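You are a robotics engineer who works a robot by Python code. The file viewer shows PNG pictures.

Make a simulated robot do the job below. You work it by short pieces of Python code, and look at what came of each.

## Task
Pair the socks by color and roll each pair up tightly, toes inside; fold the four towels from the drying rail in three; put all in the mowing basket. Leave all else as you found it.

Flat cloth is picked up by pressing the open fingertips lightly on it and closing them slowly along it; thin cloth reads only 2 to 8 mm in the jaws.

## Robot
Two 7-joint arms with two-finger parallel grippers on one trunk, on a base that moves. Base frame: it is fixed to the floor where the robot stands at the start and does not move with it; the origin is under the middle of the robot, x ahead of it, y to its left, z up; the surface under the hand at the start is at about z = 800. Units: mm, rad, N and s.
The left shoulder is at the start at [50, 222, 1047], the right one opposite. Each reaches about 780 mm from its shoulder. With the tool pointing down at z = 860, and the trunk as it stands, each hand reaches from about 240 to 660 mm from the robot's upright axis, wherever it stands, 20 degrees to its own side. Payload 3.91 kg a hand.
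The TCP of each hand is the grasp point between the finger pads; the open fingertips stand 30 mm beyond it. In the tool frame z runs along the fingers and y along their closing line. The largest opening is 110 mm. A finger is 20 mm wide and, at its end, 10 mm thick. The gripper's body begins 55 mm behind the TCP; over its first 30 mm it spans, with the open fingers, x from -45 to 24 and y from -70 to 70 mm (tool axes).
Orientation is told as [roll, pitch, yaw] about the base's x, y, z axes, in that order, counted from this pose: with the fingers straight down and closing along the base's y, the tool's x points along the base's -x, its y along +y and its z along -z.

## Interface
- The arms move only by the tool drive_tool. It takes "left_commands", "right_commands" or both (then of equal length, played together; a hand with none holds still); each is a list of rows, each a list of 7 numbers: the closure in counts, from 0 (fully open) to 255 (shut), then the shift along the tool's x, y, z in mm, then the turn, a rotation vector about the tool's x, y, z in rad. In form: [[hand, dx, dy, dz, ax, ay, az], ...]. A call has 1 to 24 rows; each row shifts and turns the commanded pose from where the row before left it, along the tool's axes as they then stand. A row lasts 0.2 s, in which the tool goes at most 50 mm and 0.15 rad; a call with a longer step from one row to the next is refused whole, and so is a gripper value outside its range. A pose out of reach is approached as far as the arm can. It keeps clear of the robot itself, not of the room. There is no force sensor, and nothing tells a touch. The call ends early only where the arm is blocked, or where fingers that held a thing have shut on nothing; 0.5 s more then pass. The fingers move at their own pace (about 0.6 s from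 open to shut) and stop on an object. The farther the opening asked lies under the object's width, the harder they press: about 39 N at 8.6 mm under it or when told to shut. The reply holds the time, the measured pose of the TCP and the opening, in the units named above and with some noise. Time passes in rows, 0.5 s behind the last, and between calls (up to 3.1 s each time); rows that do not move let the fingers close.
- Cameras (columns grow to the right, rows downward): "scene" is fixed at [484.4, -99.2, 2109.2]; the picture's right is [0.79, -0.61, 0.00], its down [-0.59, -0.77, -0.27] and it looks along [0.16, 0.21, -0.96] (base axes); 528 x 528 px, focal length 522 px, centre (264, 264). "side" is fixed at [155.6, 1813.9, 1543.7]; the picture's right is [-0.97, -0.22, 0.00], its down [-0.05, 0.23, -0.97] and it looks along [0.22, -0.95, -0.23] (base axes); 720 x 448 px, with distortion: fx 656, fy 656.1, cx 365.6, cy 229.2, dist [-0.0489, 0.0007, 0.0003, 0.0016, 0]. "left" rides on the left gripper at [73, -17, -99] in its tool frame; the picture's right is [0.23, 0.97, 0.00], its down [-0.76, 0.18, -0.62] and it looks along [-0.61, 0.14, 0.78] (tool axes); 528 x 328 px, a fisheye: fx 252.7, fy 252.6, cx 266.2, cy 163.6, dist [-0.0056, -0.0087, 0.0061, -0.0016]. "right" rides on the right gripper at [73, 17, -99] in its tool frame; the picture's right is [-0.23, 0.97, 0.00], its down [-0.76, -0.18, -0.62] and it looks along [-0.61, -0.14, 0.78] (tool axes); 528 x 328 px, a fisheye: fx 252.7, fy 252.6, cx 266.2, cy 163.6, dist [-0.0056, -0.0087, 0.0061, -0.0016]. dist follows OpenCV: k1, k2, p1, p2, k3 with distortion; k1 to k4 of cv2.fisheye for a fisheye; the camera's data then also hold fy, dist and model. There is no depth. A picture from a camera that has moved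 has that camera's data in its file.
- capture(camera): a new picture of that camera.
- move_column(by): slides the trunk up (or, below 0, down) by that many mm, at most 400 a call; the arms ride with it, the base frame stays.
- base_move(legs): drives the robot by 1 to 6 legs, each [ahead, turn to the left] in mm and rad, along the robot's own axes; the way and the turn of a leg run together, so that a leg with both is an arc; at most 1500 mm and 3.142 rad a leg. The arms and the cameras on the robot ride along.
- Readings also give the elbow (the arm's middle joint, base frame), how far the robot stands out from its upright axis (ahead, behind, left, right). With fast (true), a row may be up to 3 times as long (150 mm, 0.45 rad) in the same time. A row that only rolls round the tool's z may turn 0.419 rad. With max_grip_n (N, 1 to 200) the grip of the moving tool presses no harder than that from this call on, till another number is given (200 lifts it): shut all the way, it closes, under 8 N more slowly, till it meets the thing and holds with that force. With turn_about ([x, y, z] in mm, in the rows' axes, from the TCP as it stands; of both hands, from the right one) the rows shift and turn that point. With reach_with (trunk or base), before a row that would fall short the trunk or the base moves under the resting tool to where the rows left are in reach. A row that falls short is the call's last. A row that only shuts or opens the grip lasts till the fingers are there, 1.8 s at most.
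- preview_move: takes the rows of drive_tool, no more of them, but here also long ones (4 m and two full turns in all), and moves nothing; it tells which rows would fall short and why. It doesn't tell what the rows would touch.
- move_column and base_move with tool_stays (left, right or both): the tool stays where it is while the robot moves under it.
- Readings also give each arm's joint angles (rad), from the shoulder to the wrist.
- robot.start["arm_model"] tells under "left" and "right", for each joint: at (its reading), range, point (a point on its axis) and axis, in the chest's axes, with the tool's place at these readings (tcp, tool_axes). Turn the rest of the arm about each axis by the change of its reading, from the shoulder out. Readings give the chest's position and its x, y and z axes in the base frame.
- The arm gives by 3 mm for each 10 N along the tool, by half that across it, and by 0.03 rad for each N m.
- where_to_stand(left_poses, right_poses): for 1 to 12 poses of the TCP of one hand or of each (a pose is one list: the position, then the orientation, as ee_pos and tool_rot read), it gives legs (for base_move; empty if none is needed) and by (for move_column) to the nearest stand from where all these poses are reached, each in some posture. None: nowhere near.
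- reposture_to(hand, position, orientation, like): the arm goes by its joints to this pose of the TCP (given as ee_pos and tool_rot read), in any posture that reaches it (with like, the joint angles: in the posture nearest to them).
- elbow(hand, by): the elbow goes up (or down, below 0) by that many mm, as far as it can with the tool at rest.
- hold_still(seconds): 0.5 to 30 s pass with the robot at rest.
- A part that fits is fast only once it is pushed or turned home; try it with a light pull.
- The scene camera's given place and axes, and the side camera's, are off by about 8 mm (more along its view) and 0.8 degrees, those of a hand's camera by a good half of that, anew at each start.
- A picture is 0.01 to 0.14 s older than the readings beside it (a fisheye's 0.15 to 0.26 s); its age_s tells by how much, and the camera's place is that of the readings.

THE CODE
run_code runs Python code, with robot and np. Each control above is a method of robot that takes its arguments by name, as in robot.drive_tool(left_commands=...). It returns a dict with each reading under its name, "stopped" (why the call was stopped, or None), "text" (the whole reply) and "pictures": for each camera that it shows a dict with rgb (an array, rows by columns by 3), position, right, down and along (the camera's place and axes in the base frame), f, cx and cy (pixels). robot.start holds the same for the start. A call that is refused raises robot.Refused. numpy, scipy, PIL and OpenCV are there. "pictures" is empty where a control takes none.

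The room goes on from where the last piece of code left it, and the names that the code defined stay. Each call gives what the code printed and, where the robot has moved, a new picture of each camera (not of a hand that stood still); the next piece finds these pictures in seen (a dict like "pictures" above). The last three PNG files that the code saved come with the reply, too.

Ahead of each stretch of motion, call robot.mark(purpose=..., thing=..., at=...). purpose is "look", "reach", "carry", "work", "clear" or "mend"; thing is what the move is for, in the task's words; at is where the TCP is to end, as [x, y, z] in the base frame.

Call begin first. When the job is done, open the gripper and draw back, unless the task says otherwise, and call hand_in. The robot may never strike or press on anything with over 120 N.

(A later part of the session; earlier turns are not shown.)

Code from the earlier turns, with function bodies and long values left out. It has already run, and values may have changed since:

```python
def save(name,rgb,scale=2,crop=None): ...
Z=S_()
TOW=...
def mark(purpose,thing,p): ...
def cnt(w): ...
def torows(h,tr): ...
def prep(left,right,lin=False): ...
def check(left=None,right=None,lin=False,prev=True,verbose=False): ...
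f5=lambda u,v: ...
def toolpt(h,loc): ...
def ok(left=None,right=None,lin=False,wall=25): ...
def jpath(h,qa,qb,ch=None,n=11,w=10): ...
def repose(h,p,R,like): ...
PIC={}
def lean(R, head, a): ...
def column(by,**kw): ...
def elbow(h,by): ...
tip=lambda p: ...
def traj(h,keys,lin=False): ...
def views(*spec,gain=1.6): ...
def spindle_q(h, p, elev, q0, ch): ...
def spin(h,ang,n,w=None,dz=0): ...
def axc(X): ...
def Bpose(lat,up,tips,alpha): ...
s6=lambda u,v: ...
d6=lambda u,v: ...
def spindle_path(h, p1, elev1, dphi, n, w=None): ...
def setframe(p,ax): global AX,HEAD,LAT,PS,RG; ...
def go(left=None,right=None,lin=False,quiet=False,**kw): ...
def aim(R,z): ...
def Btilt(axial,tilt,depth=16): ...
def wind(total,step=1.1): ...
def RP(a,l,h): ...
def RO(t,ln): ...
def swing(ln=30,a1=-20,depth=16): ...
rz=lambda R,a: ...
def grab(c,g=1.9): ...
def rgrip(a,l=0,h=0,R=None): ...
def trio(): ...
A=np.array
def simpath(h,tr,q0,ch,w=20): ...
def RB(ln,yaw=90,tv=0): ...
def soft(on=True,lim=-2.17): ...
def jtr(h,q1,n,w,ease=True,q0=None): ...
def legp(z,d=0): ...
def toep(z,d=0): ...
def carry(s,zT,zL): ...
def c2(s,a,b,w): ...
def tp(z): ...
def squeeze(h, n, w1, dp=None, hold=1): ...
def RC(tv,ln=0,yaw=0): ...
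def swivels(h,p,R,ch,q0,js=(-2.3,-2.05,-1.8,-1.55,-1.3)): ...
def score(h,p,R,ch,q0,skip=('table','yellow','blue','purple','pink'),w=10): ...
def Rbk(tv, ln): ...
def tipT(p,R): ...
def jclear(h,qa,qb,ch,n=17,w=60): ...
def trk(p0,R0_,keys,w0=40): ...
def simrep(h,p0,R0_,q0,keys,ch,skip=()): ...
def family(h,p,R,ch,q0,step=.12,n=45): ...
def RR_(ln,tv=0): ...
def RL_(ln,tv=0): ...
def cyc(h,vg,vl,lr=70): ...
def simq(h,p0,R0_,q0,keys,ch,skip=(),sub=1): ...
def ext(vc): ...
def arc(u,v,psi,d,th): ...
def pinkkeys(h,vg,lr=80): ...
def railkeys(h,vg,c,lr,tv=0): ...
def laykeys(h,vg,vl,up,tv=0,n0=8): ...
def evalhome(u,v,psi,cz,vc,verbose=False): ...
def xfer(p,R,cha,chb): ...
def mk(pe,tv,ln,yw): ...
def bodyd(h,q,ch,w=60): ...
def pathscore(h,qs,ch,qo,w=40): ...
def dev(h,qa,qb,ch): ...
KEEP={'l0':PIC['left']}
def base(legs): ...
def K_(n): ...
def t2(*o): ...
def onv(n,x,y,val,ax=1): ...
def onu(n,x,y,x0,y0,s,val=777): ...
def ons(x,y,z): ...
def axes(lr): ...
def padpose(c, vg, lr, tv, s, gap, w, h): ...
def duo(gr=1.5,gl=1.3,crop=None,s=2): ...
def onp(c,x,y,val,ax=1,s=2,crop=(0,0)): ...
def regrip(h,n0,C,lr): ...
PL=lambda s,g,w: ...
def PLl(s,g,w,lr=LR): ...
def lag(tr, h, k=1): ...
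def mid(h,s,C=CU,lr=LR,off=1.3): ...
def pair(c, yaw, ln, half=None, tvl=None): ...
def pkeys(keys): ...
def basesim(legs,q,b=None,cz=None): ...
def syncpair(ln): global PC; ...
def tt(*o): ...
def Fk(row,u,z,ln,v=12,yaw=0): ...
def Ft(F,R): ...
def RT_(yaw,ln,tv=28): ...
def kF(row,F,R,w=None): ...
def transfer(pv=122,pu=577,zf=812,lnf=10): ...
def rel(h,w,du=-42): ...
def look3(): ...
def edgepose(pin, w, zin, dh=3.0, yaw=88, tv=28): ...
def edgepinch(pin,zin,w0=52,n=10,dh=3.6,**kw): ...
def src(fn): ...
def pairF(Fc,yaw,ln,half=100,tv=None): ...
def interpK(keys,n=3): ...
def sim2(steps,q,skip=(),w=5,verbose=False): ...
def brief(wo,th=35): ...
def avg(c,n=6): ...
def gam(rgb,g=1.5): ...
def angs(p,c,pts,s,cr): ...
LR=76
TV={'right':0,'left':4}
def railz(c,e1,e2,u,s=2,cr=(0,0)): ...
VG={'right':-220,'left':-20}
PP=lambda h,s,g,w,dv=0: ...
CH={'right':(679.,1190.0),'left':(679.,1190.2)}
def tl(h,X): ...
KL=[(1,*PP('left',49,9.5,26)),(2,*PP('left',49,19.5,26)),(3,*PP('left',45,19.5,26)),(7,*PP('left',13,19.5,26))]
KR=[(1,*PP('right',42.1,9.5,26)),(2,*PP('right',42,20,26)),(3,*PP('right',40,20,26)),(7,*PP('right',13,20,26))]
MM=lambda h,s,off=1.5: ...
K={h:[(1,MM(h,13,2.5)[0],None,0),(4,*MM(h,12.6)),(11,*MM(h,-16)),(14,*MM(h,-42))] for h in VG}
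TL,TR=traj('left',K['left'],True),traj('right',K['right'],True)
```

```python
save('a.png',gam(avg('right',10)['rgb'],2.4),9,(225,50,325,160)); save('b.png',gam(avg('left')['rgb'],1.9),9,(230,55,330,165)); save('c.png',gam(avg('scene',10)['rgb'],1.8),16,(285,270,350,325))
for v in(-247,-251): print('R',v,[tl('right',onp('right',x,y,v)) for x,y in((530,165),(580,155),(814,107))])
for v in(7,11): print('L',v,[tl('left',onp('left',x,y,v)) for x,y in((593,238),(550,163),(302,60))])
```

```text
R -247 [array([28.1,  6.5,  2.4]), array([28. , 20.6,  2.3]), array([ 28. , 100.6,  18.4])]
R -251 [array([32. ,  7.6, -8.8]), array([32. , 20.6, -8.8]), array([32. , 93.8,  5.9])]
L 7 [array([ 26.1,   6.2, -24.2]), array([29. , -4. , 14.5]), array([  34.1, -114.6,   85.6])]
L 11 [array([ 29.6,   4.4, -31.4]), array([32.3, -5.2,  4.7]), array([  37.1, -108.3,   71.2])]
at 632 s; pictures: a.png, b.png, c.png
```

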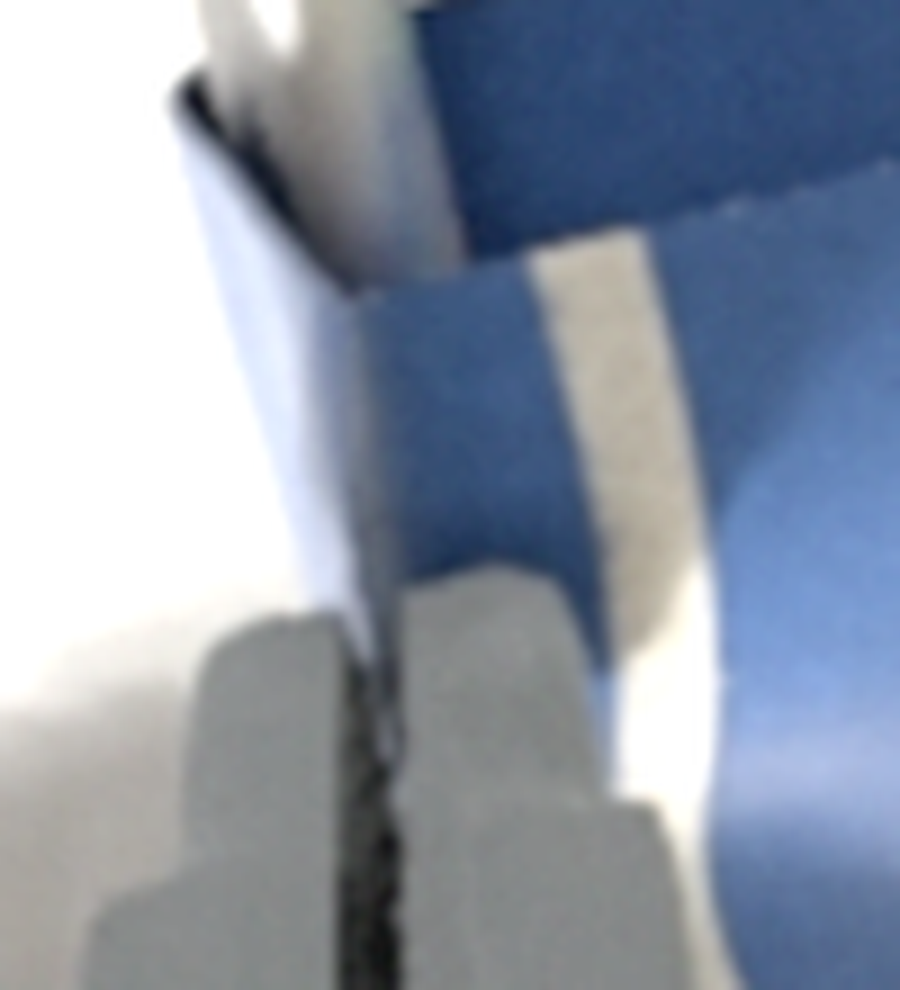

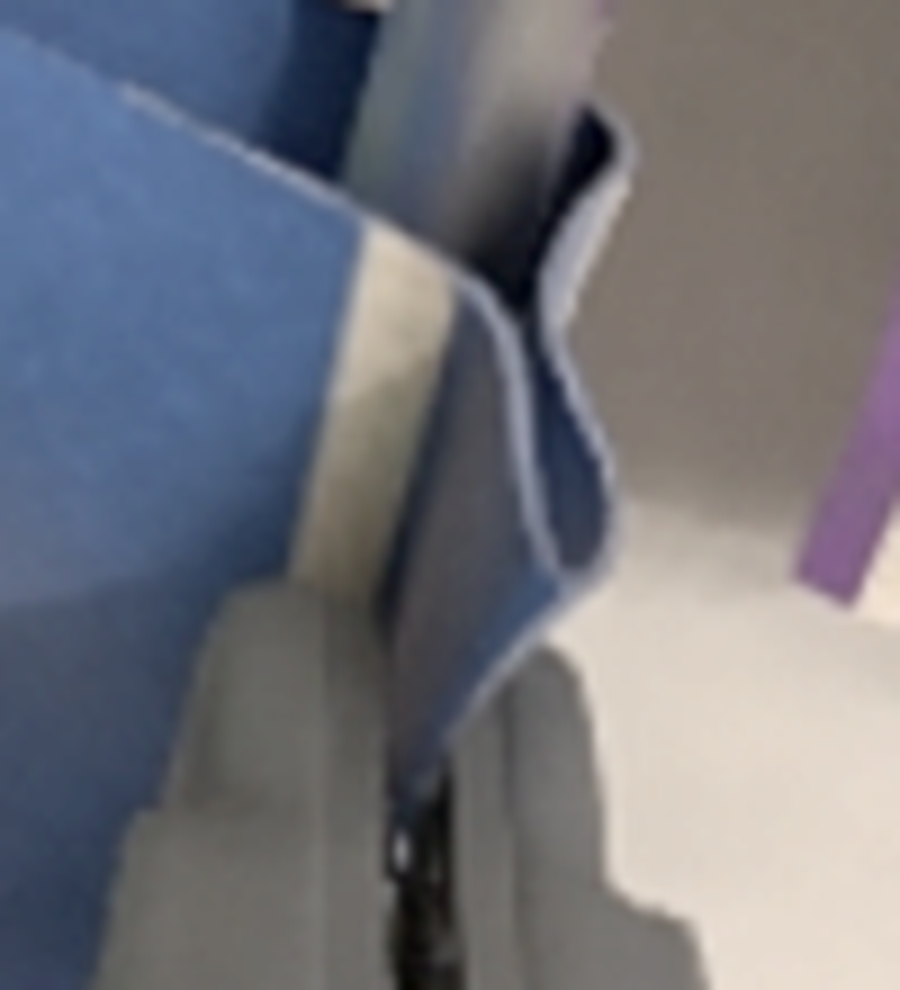

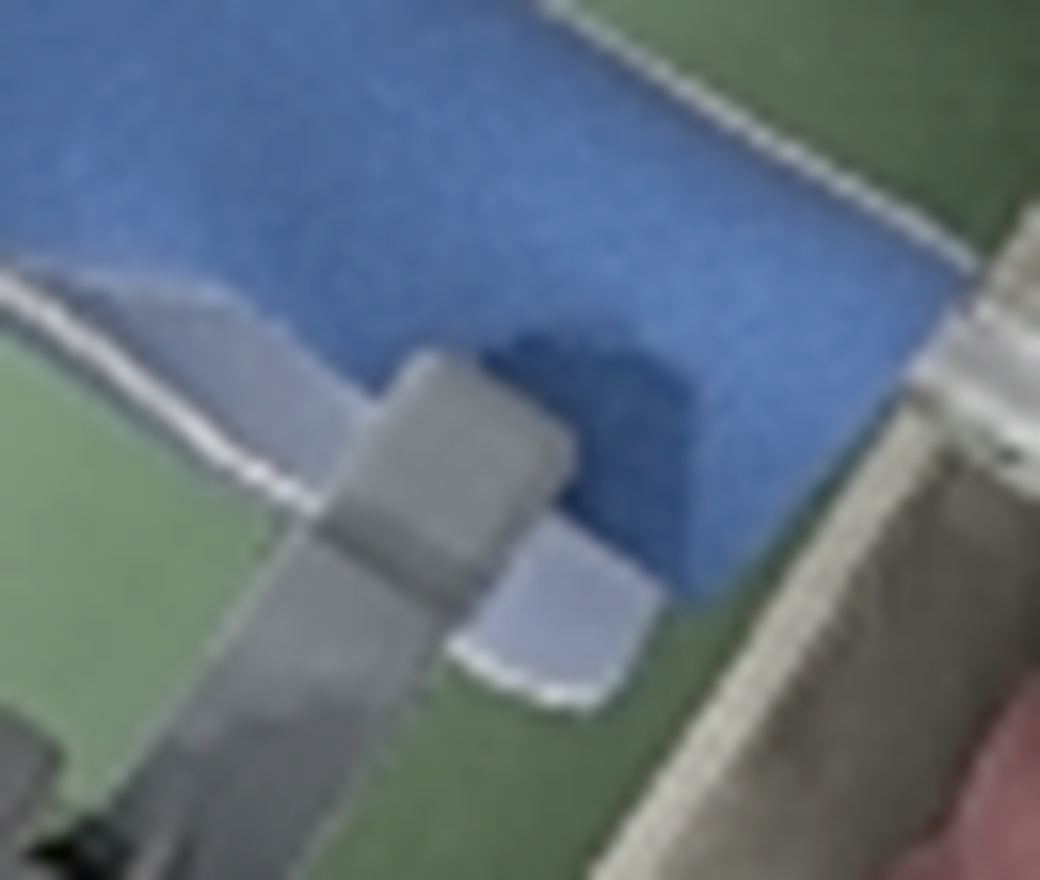

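```python
KEEP['g0']=PIC['right']; TOW.pop('blue',None)
DEP={'right':-15,'left':0}; HALF=100.4
PC=(A([Z.cp['left'][0],(Z.cp['left'][1]+Z.cp['right'][1])/2,Z.cp['left'][2]]),0,76)
k=[Fk(6,575,1255,74,-103,0)]
KL,KR=pkeys(k)
# blend the depth offset in over the first rows
KR=[(p+R[:,2]*15*max(0,1-(i+1)/3),R,w) for i,(p,R,w) in enumerate(KR)]
print([np.linalg.norm(a[0]-b[0]).round(1) for a,b in zip(KL,KR)], np.linalg.norm(Z.cp['left']-Z.cp['right']))
check(KL,KR,prev=False)
mark('carry','blue towel',Ft((504,-110,1040),RR_(33)))
go(KL,KR); PC=k[-1][1:]
save('a.png',gam(avg('right',10)['rgb'],2.4),9,(225,50,325,160)); save('b.png',gam(avg('scene')['rgb'],1.6),6,(180,185,370,350))
```

```text
[np.float64(200.9), np.float64(201.0), np.float64(201.4), np.float64(201.4), np.float64(201.4), np.float64(201.4)] 202.09278889348545
left n 6 step 17 mm 0.007 rad ikerr 0.0 marg 0.29 q [ 2.14 -0.05 -1.69  1.63  0.84 -1.48  0.15] elb [ 353.  297. 1349.] {}
right n 6 step 22 mm 0.007 rad ikerr 0.0 marg 0.27 q [ 1.48  1.37 -0.95  2.24  0.89 -1.16 -0.63] elb [ 182. -403. 1196.] {}
arm-arm 114
left p [ 544.8   -3.6 1262.2] err [-1.4 -1.  -1.1] [ 0.003  0.004 -0.004] w 2.3 q [ 2.15 -0.05 -1.69  1.63  0.84 -1.47  0.16] elb [ 351.  296. 1350.]
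right p [ 531.2 -202.5 1265.6] err [-0.5  0.9 -1.8] [-0.003 -0.003  0.   ] w 2.3 q [ 1.46  1.37 -0.93  2.25  0.88 -1.16 -0.63] elb [ 181. -403. 1194.]
chest [  53.   106.8 1190.3] psi 0.3 t 633.2 stopped None
at 634 s; pictures: scene, right, left, side, a.png, b.png
```

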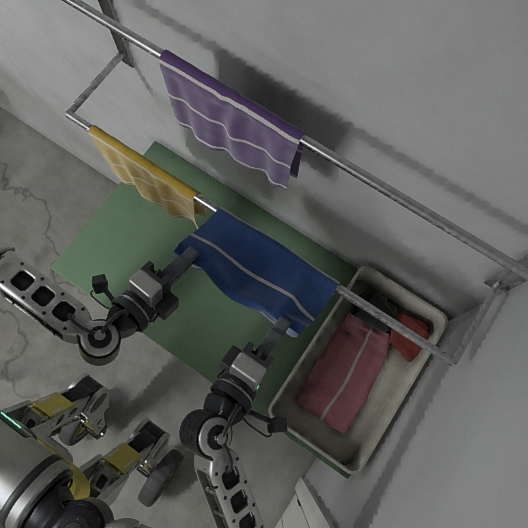

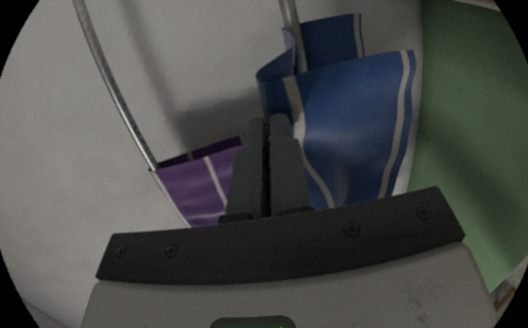

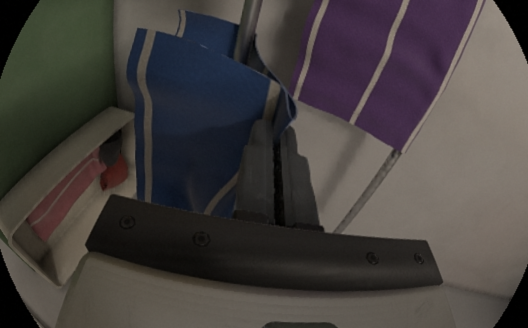

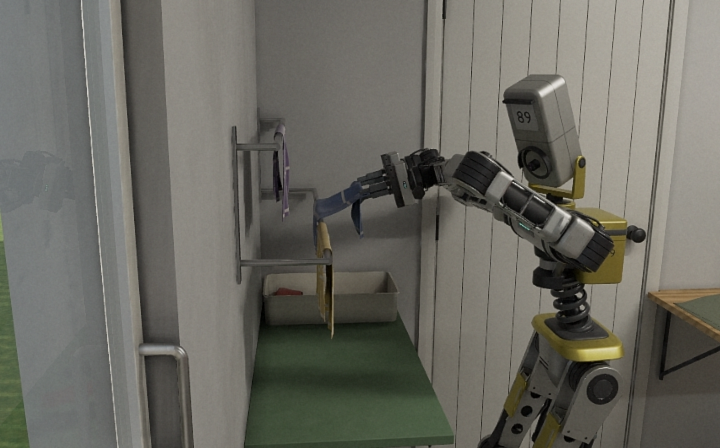

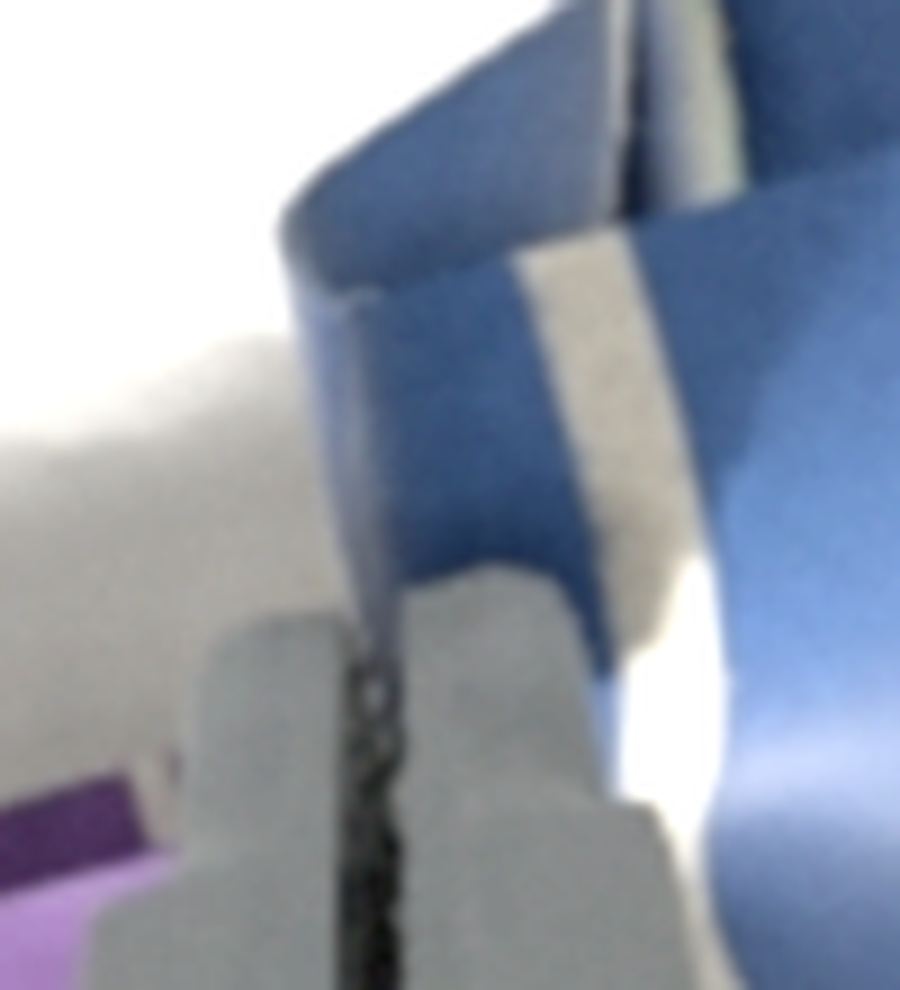

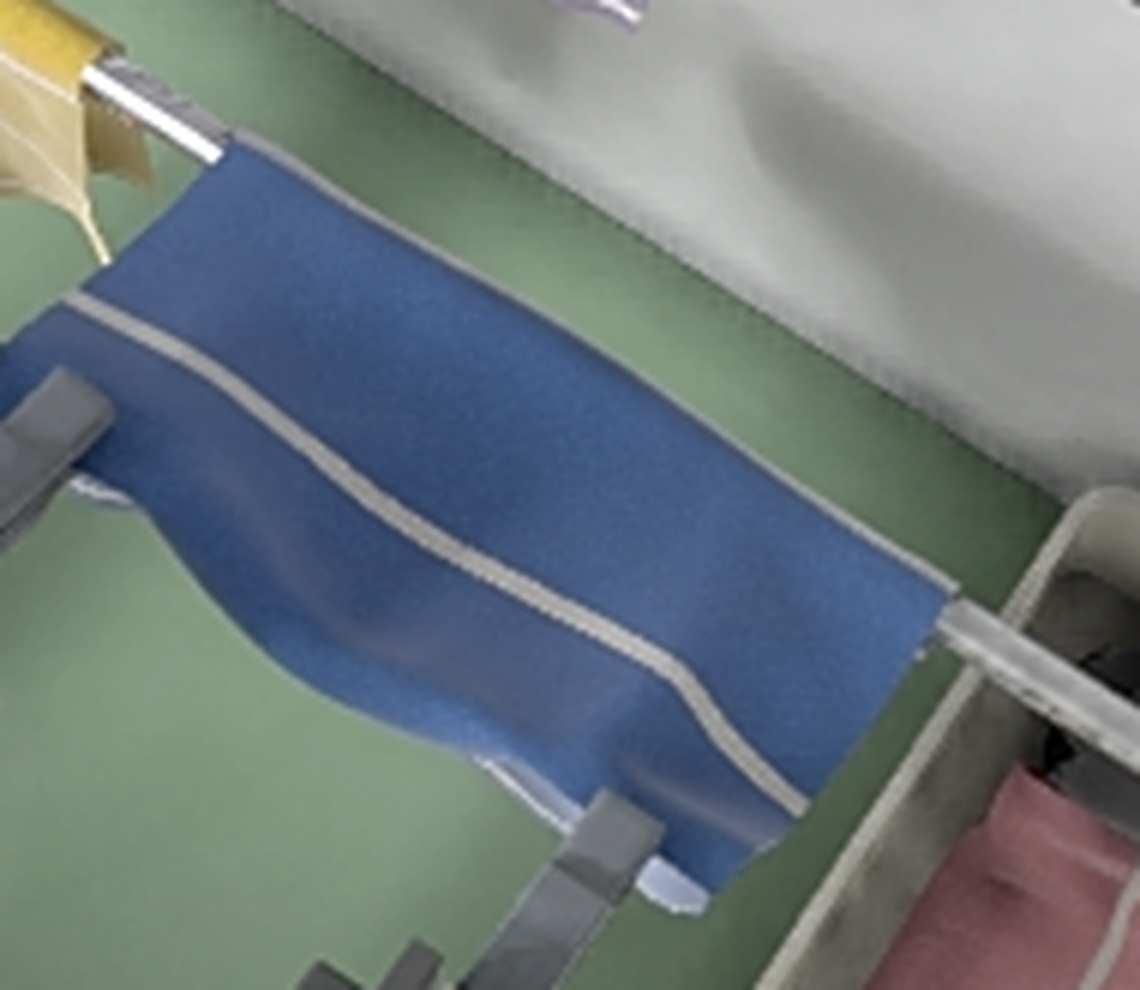

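```python
def pkeys2(keys,h0,h1,n=8):
    KL,KR=pkeys(keys); out=[]
    for K_,sg in((KL,1),(KR,-1)):
        out.append([(p+A([0,sg*((h0-h1)*max(0,1-(i+1)/n)),0]),R,w) for i,(p,R,w) in enumerate(K_)])
    return out
HALF=102.8
k=[Fk(4,528,1308,68,-74,0),Fk(7,496,1312,62,-48,0),Fk(13,492,1170,44,-18,0),Fk(18,500,1056,33,-10,0)]
KL,KR=pkeys2(k,100.4,HALF)
ok(KL,KR)
q,wo=sim2([(Z.chest,{'left':a[:2],'right':b[:2]}) for a,b in zip(KL,KR)],Z.q); print(brief(wo))
```

```text
left n 18 step 30 mm 0.057 rad ikerr 0.0 marg 0.36 q [ 1.84  0.28 -1.66  1.96  1.22 -1.45  0.12] elb [ 383.  393. 1267.] {}
right n 18 step 29 mm 0.057 rad ikerr 0.0 marg 0.18 q [ 1.4   1.07 -1.12  2.3   1.17 -1.63 -0.43] elb [ 263. -367. 1172.] {}
arm-arm 115
every row is in reach
{'l_body': (16, 6), 'r_m': (np.float64(0.18), 14)}
at 634 s; pictures: scene, side
```

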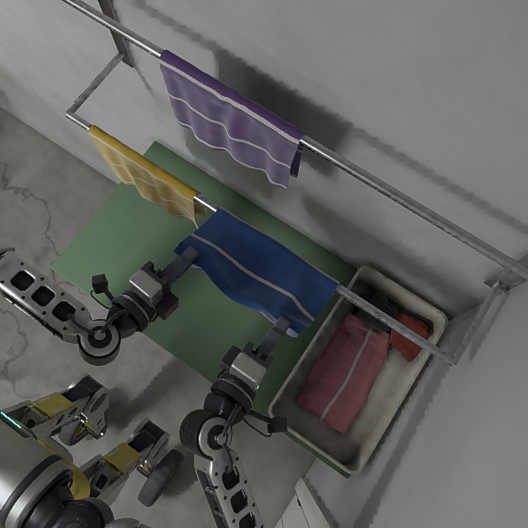

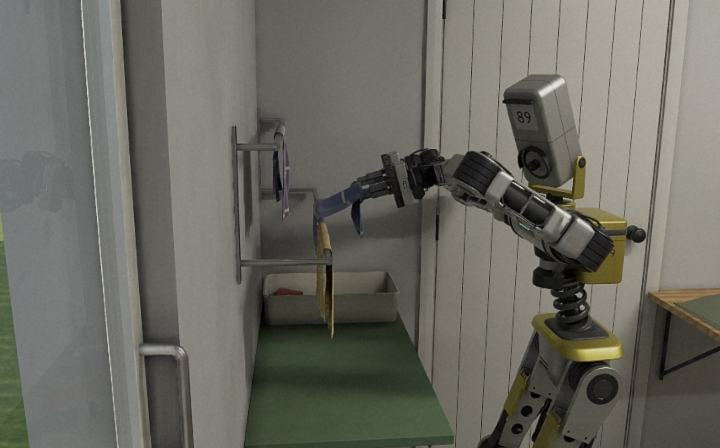

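```python
k=[Fk(4,534,1304,68,-76,0),Fk(7,503,1310,61,-50,0),Fk(13,494,1170,44,-18,0),Fk(18,500,1056,33,-10,0)]
KL,KR=pkeys2(k,100.4,HALF)
mark('carry','blue towel',KR[-1][0])
go(KL,KR); PC=k[-1][1:]
duo(); save('c.png',grab('side',1.9),5,(290,180,500,400))
```

```text
left p [ 483.1   92.7 1079.2] err [-0.5 -0.1 -2. ] [ 0.001  0.001 -0.007] w 2.3 q [ 1.84  0.28 -1.67  1.96  1.22 -1.44  0.12] elb [ 383.  394. 1267.]
right p [ 475.9 -112.3 1091.4] err [ 0.4  0.5 -2.3] [-0.003 -0.003 -0.002] w 2.3 q [ 1.43  1.08 -1.17  2.31  1.16 -1.61 -0.41] elb [ 262. -368. 1177.]
chest [  52.9  106.8 1191.1] psi 0.3 t 638.5 stopped None
at 640 s; pictures: scene, right, left, side, a.png, b.png, c.png
```

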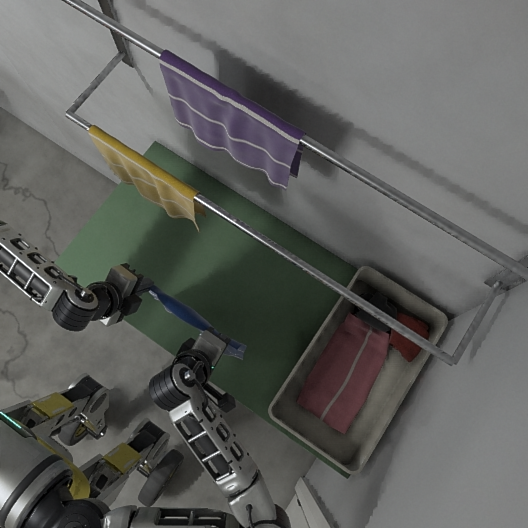

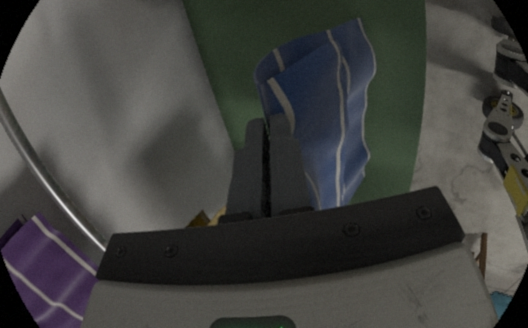

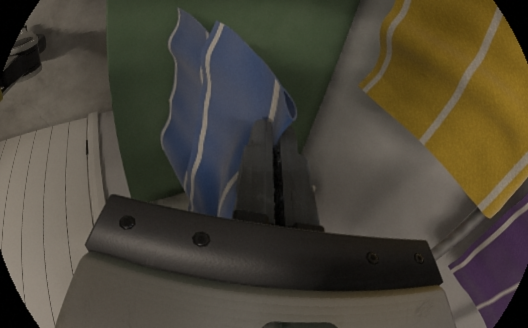

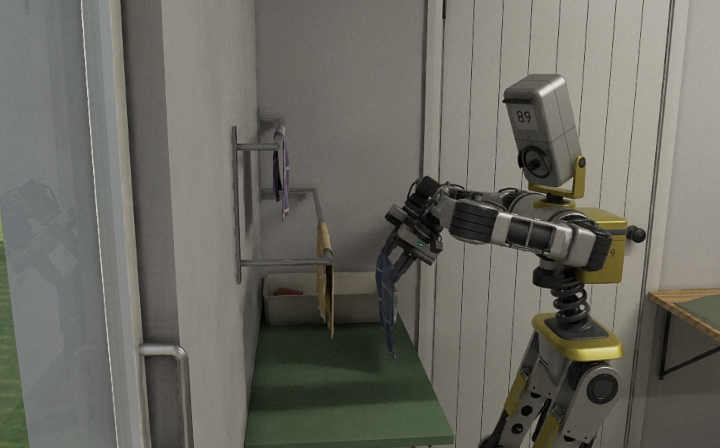

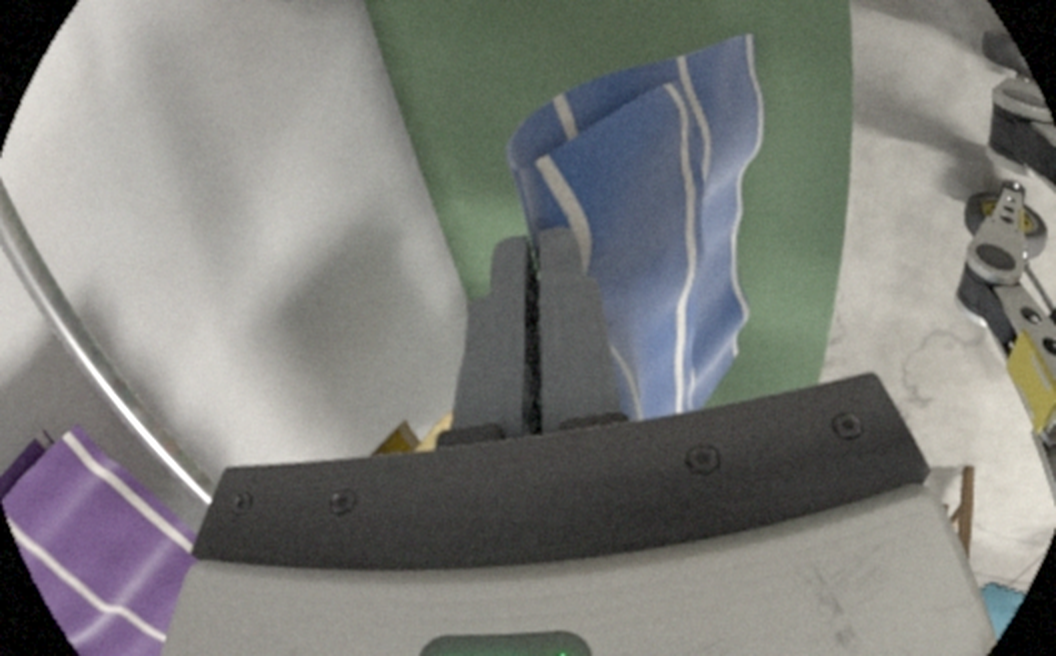

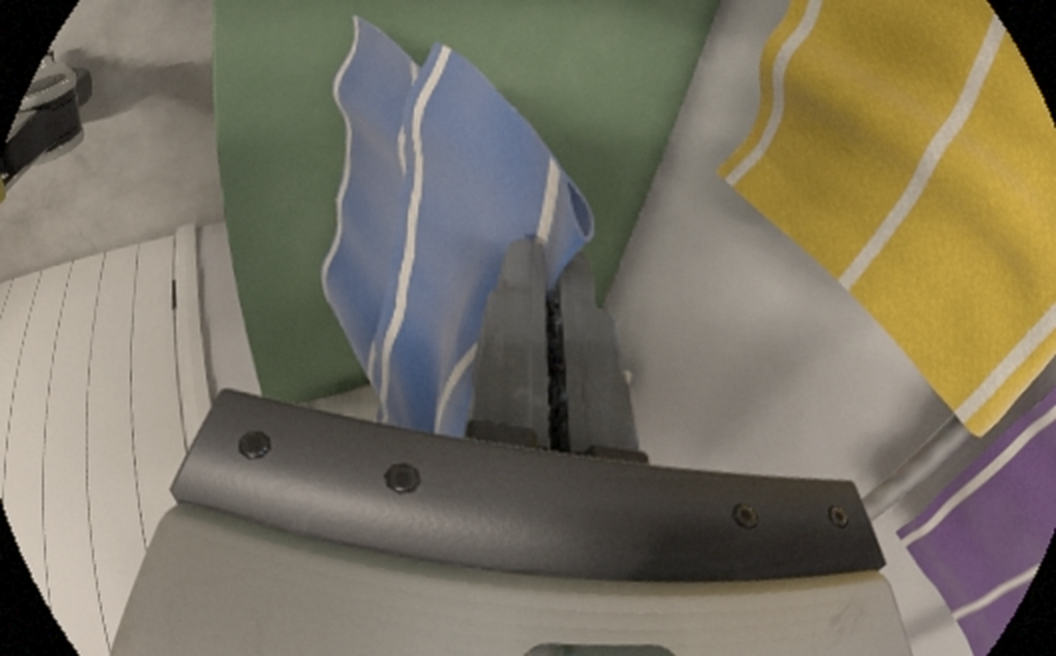

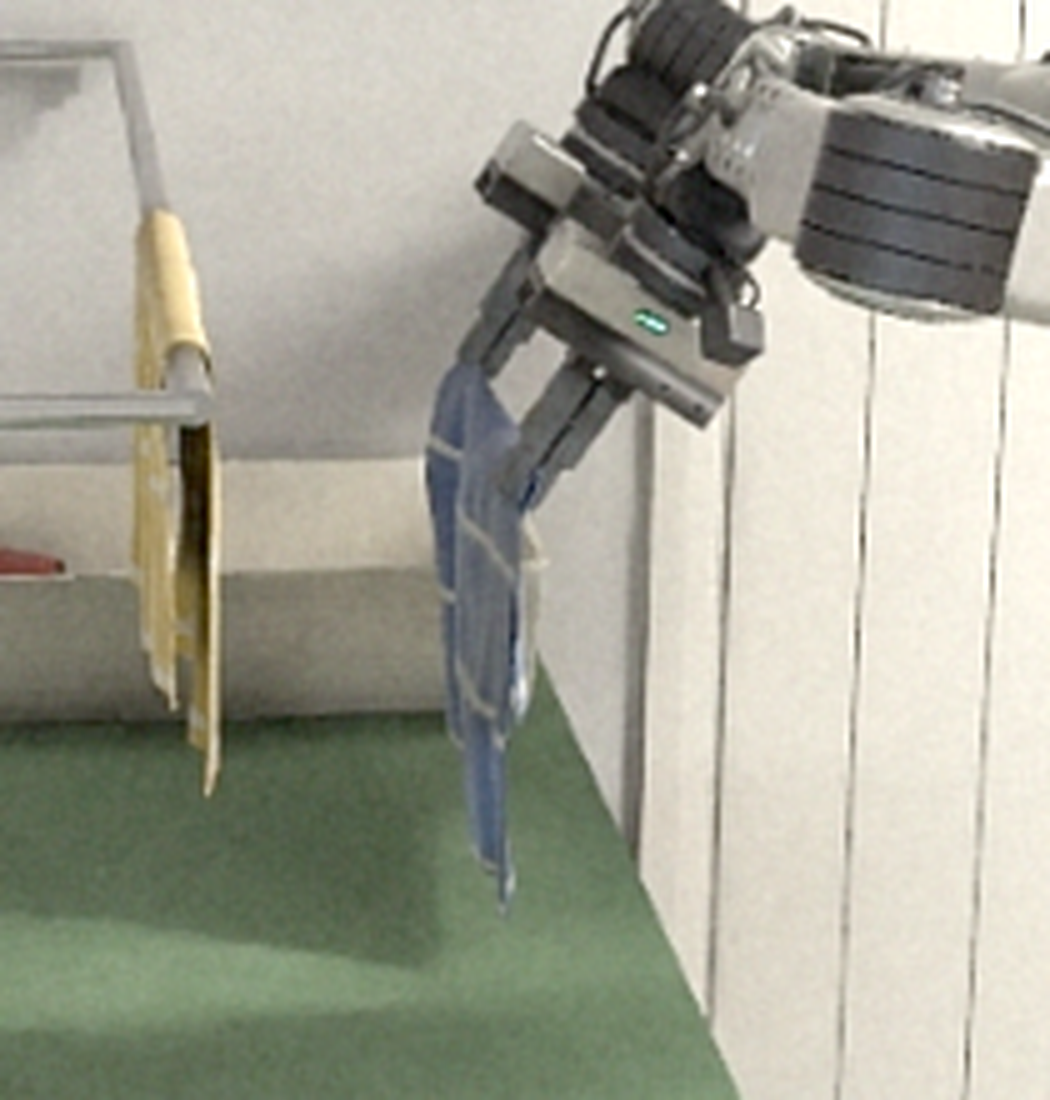

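```python
grab('scene'); O=(0,0); SC=(290,180)
print('L corner',tt(('left',355,17,2,O),('side',503,915,5,SC)))
for v in(-140,-146,-152): print('R corner',v,onp('right',752,35,v),'s4',onp('right',682,58,v),'s3',onp('right',560,97,v),'s1',onp('right',669,85,v))
for v in(119,125): print('L',v,onp('left',355,17,v),'s4',onp('left',415,65,v),'s1',onp('left',447,47,v))
print({h:(Z.p[h]+30*Z.R[h][:,2]).round() for h in VG})
save('a.png',gam(avg('scene')['rgb'],1.9),8,(130,265,260,375)); save('b.png',gam(avg('side')['rgb'],1.9),12,(365,240,410,370))
```

```text
L corner (array([499.3, 122.6, 836.9]), [4.1, 4.1])
R corner -140 [ 472.6 -140.   816.9] s4 [ 493.4 -140.   907.6] s3 [ 522.8 -140.   985.1] s1 [ 479.  -140.   970.2]
R corner -146 [ 463.9 -146.   861.1] s4 [ 482.1 -146.   940.3] s3 [ 507.8 -146.  1008. ] s1 [ 469.5 -146.   995. ]
R corner -152 [ 455.2 -152.   905.3] s4 [ 470.8 -152.   973. ] s3 [ 492.7 -152.  1030.9] s1 [ 460.  -152.  1019.8]
L 119 [502.6 119.  808.6] s4 [499.2 119.  936.8] s1 [530.9 119.  899.2]
L 125 [493.6 125.  843.1] s4 [490.6 125.  958.2] s1 [519.1 125.  924.4]
{'right': array([ 492., -112., 1066.]), 'left': array([ 499.,   90., 1054.])}
at 642 s; pictures: a.png, b.png
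```

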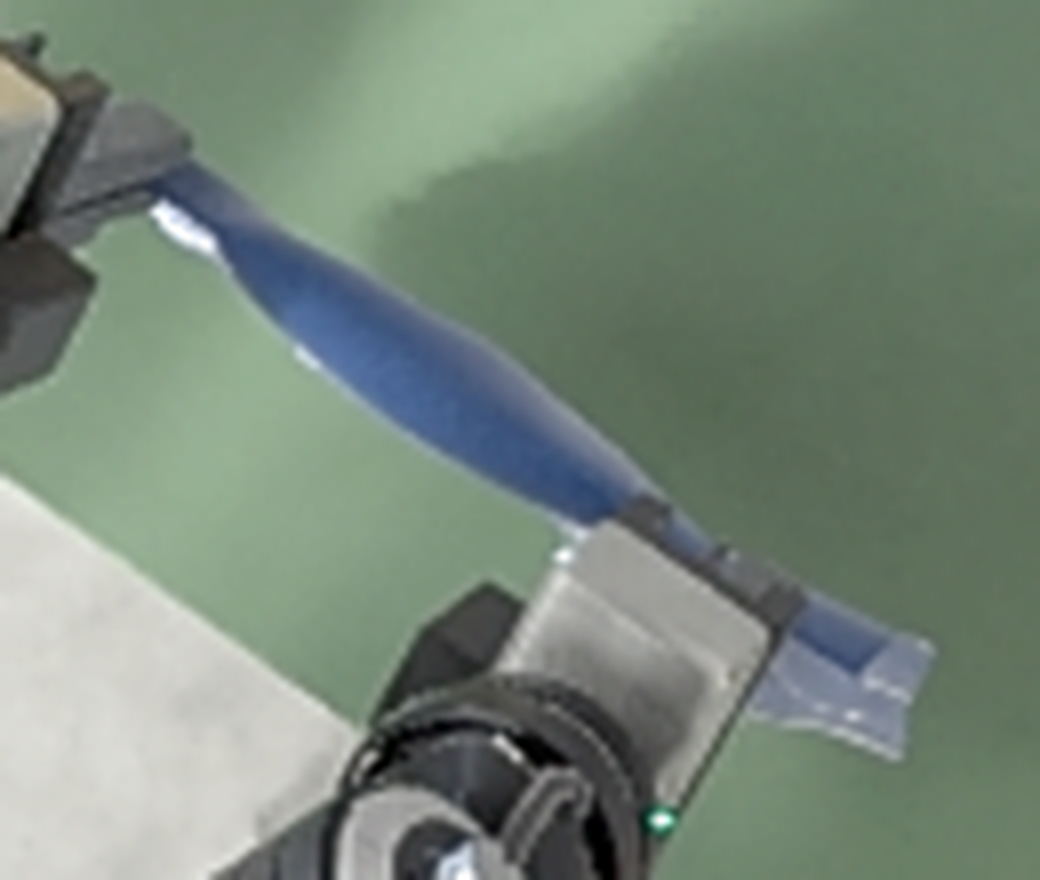

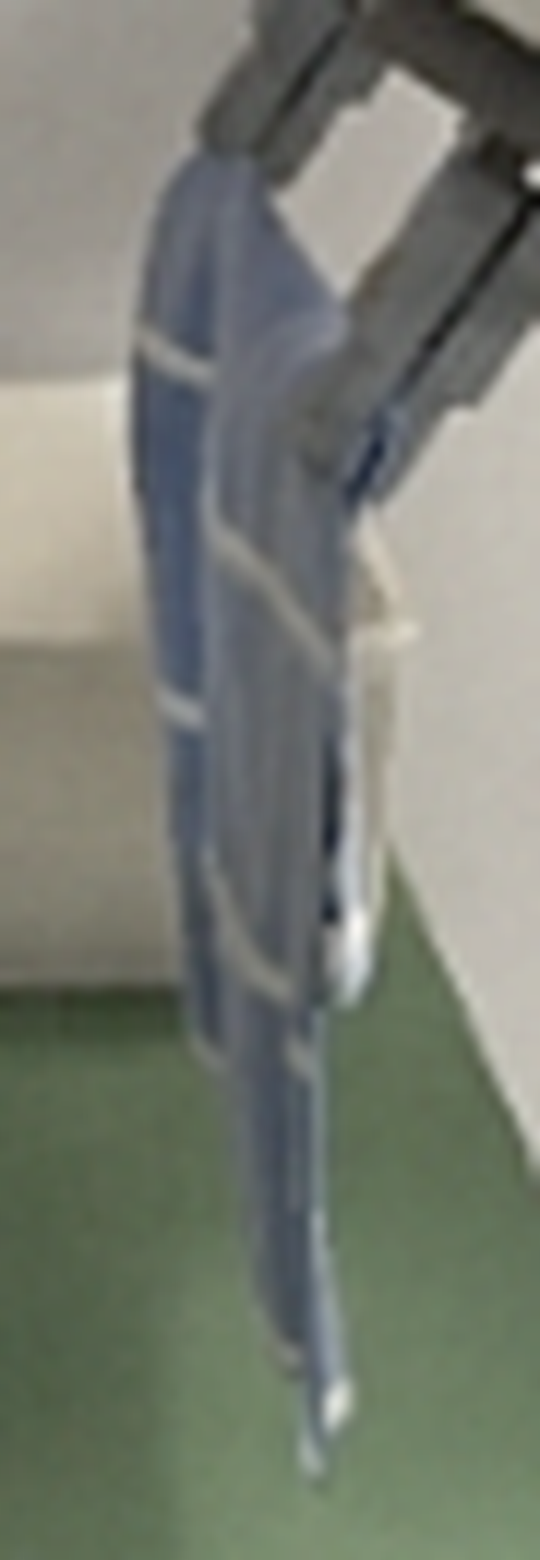

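```python
save('a.png',gam(avg('right')['rgb'],1.8),5,(240,0,400,130)); save('b.png',gam(avg('left')['rgb'],1.6),5,(150,0,310,130))
S8=(130,265); S12=(365,240)
print('R corner',tt(('right',752,35,2,O),('scene',902,757,8,S8)),'R s4',tt(('right',682,58,2,O),('scene',912,697,8,S8)),tt(('right',682,58,2,O),('side',162,695,12,S12)))
print('R s3',tt(('right',560,97,2,O),('scene',933,645,8,S8)),tt(('right',560,97,2,O),('side',138,335,12,S12)))
print('L corner',tt(('left',355,17,2,O),('side',312,1475,12,S12)),'L s4',tt(('left',415,65,2,O),('side',312,1075,12,S12)))
```

```text
R corner (array([ 500.6, -123.3,  679.2]), [2.4, 2.4]) R s4 (array([ 506.4, -134.2,  871.7]), [1.0, 1.0]) (array([ 495.6, -143.3,  921. ]), [6.5, 6.5])
R s3 (array([ 512.1, -144.2, 1001.8]), [0.1, 0.1]) (array([ 507. , -147.1, 1012.4]), [1.7, 1.7])
L corner (array([498.8, 122.8, 837.5]), [3.8, 3.8]) L s4 (array([503.1, 116.2, 927.2]), [0.1, 0.1])
at 642 s; pictures: a.png, b.png
```

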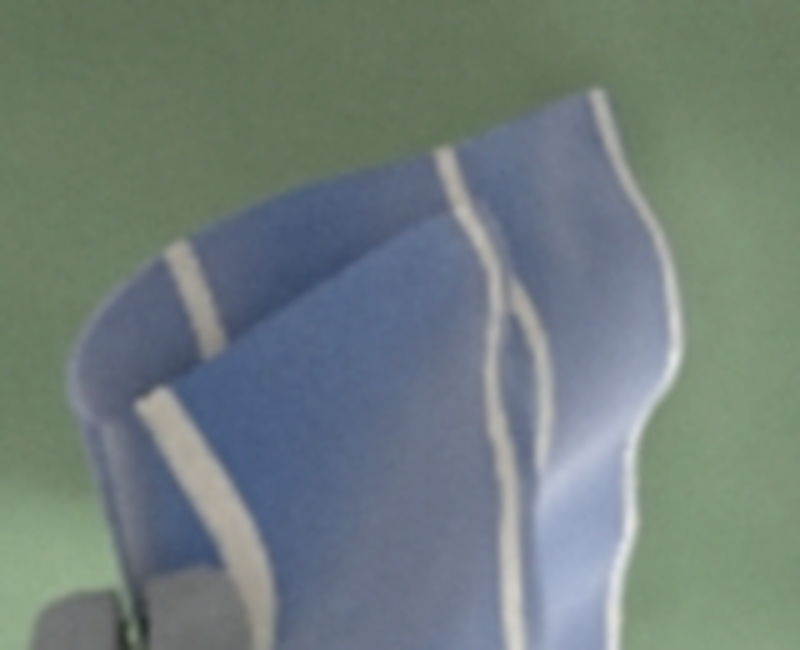

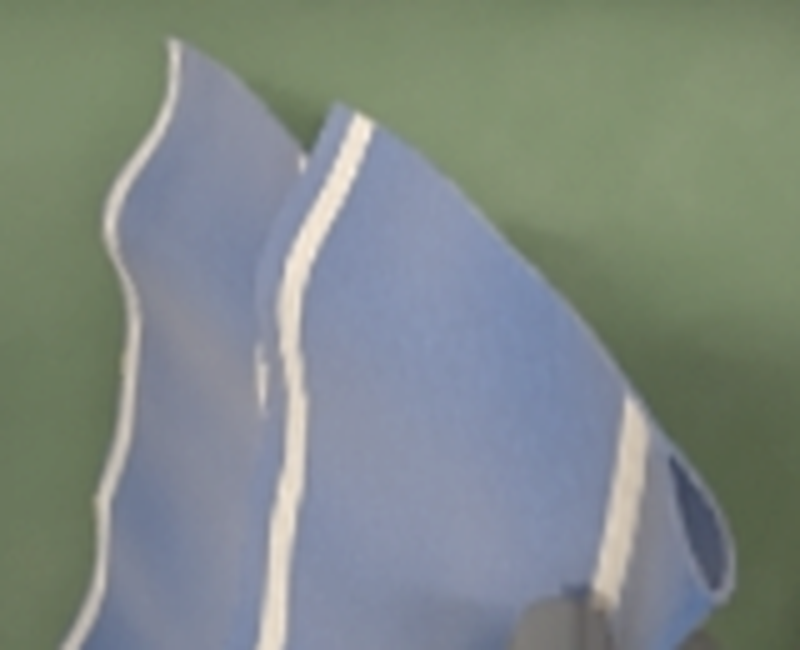

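```python
vc=-10
k=[Fk(2,505,1029,33,vc),Fk(4,531,1008,36,vc),Fk(9,608,939,42,vc),Fk(11,630,914,44,vc),Fk(13,627,897,45,vc),Fk(15,606,887,47,vc)]
KL,KR=pkeys(k); ok(KL,KR)
mark('work','blue towel',Ft((530,-112,820),RR_(52)))
go(KL,KR); PC=k[-1][1:]
duo(); save('c.png',grab('side',1.9),6,(290,250,470,410))
```

```text
left n 15 step 22 mm 0.032 rad ikerr 0.0 marg 0.56 q [ 1.48  0.17 -1.98  1.59  0.56 -1.14  0.26] elb [ 396.  364. 1157.] {}
right n 15 step 22 mm 0.032 rad ikerr 0.0 marg 0.21 q [ 1.02  0.95 -1.4   1.96  0.39 -1.07 -0.29] elb [ 269. -345. 1095.] {}
arm-arm 119
every row is in reach
left p [583.1  92.5 906.2] err [-1.  -0.3 -1.3] [ 0.003  0.001 -0.004] w 2.3 q [ 1.49  0.17 -1.99  1.6   0.56 -1.13  0.26] elb [ 397.  363. 1158.]
right p [ 574.5 -111.8  915.7] err [ 1.4  1.  -2. ] [-0.    -0.005 -0.003] w 2.3 q [ 1.02  0.94 -1.4   1.95  0.37 -1.07 -0.29] elb [ 270. -343. 1093.]
chest [  53.1  106.7 1191.2] psi 0.3 t 645.2 stopped None
at 645 s; pictures: scene, right, left, side, a.png, b.png, c.png
```

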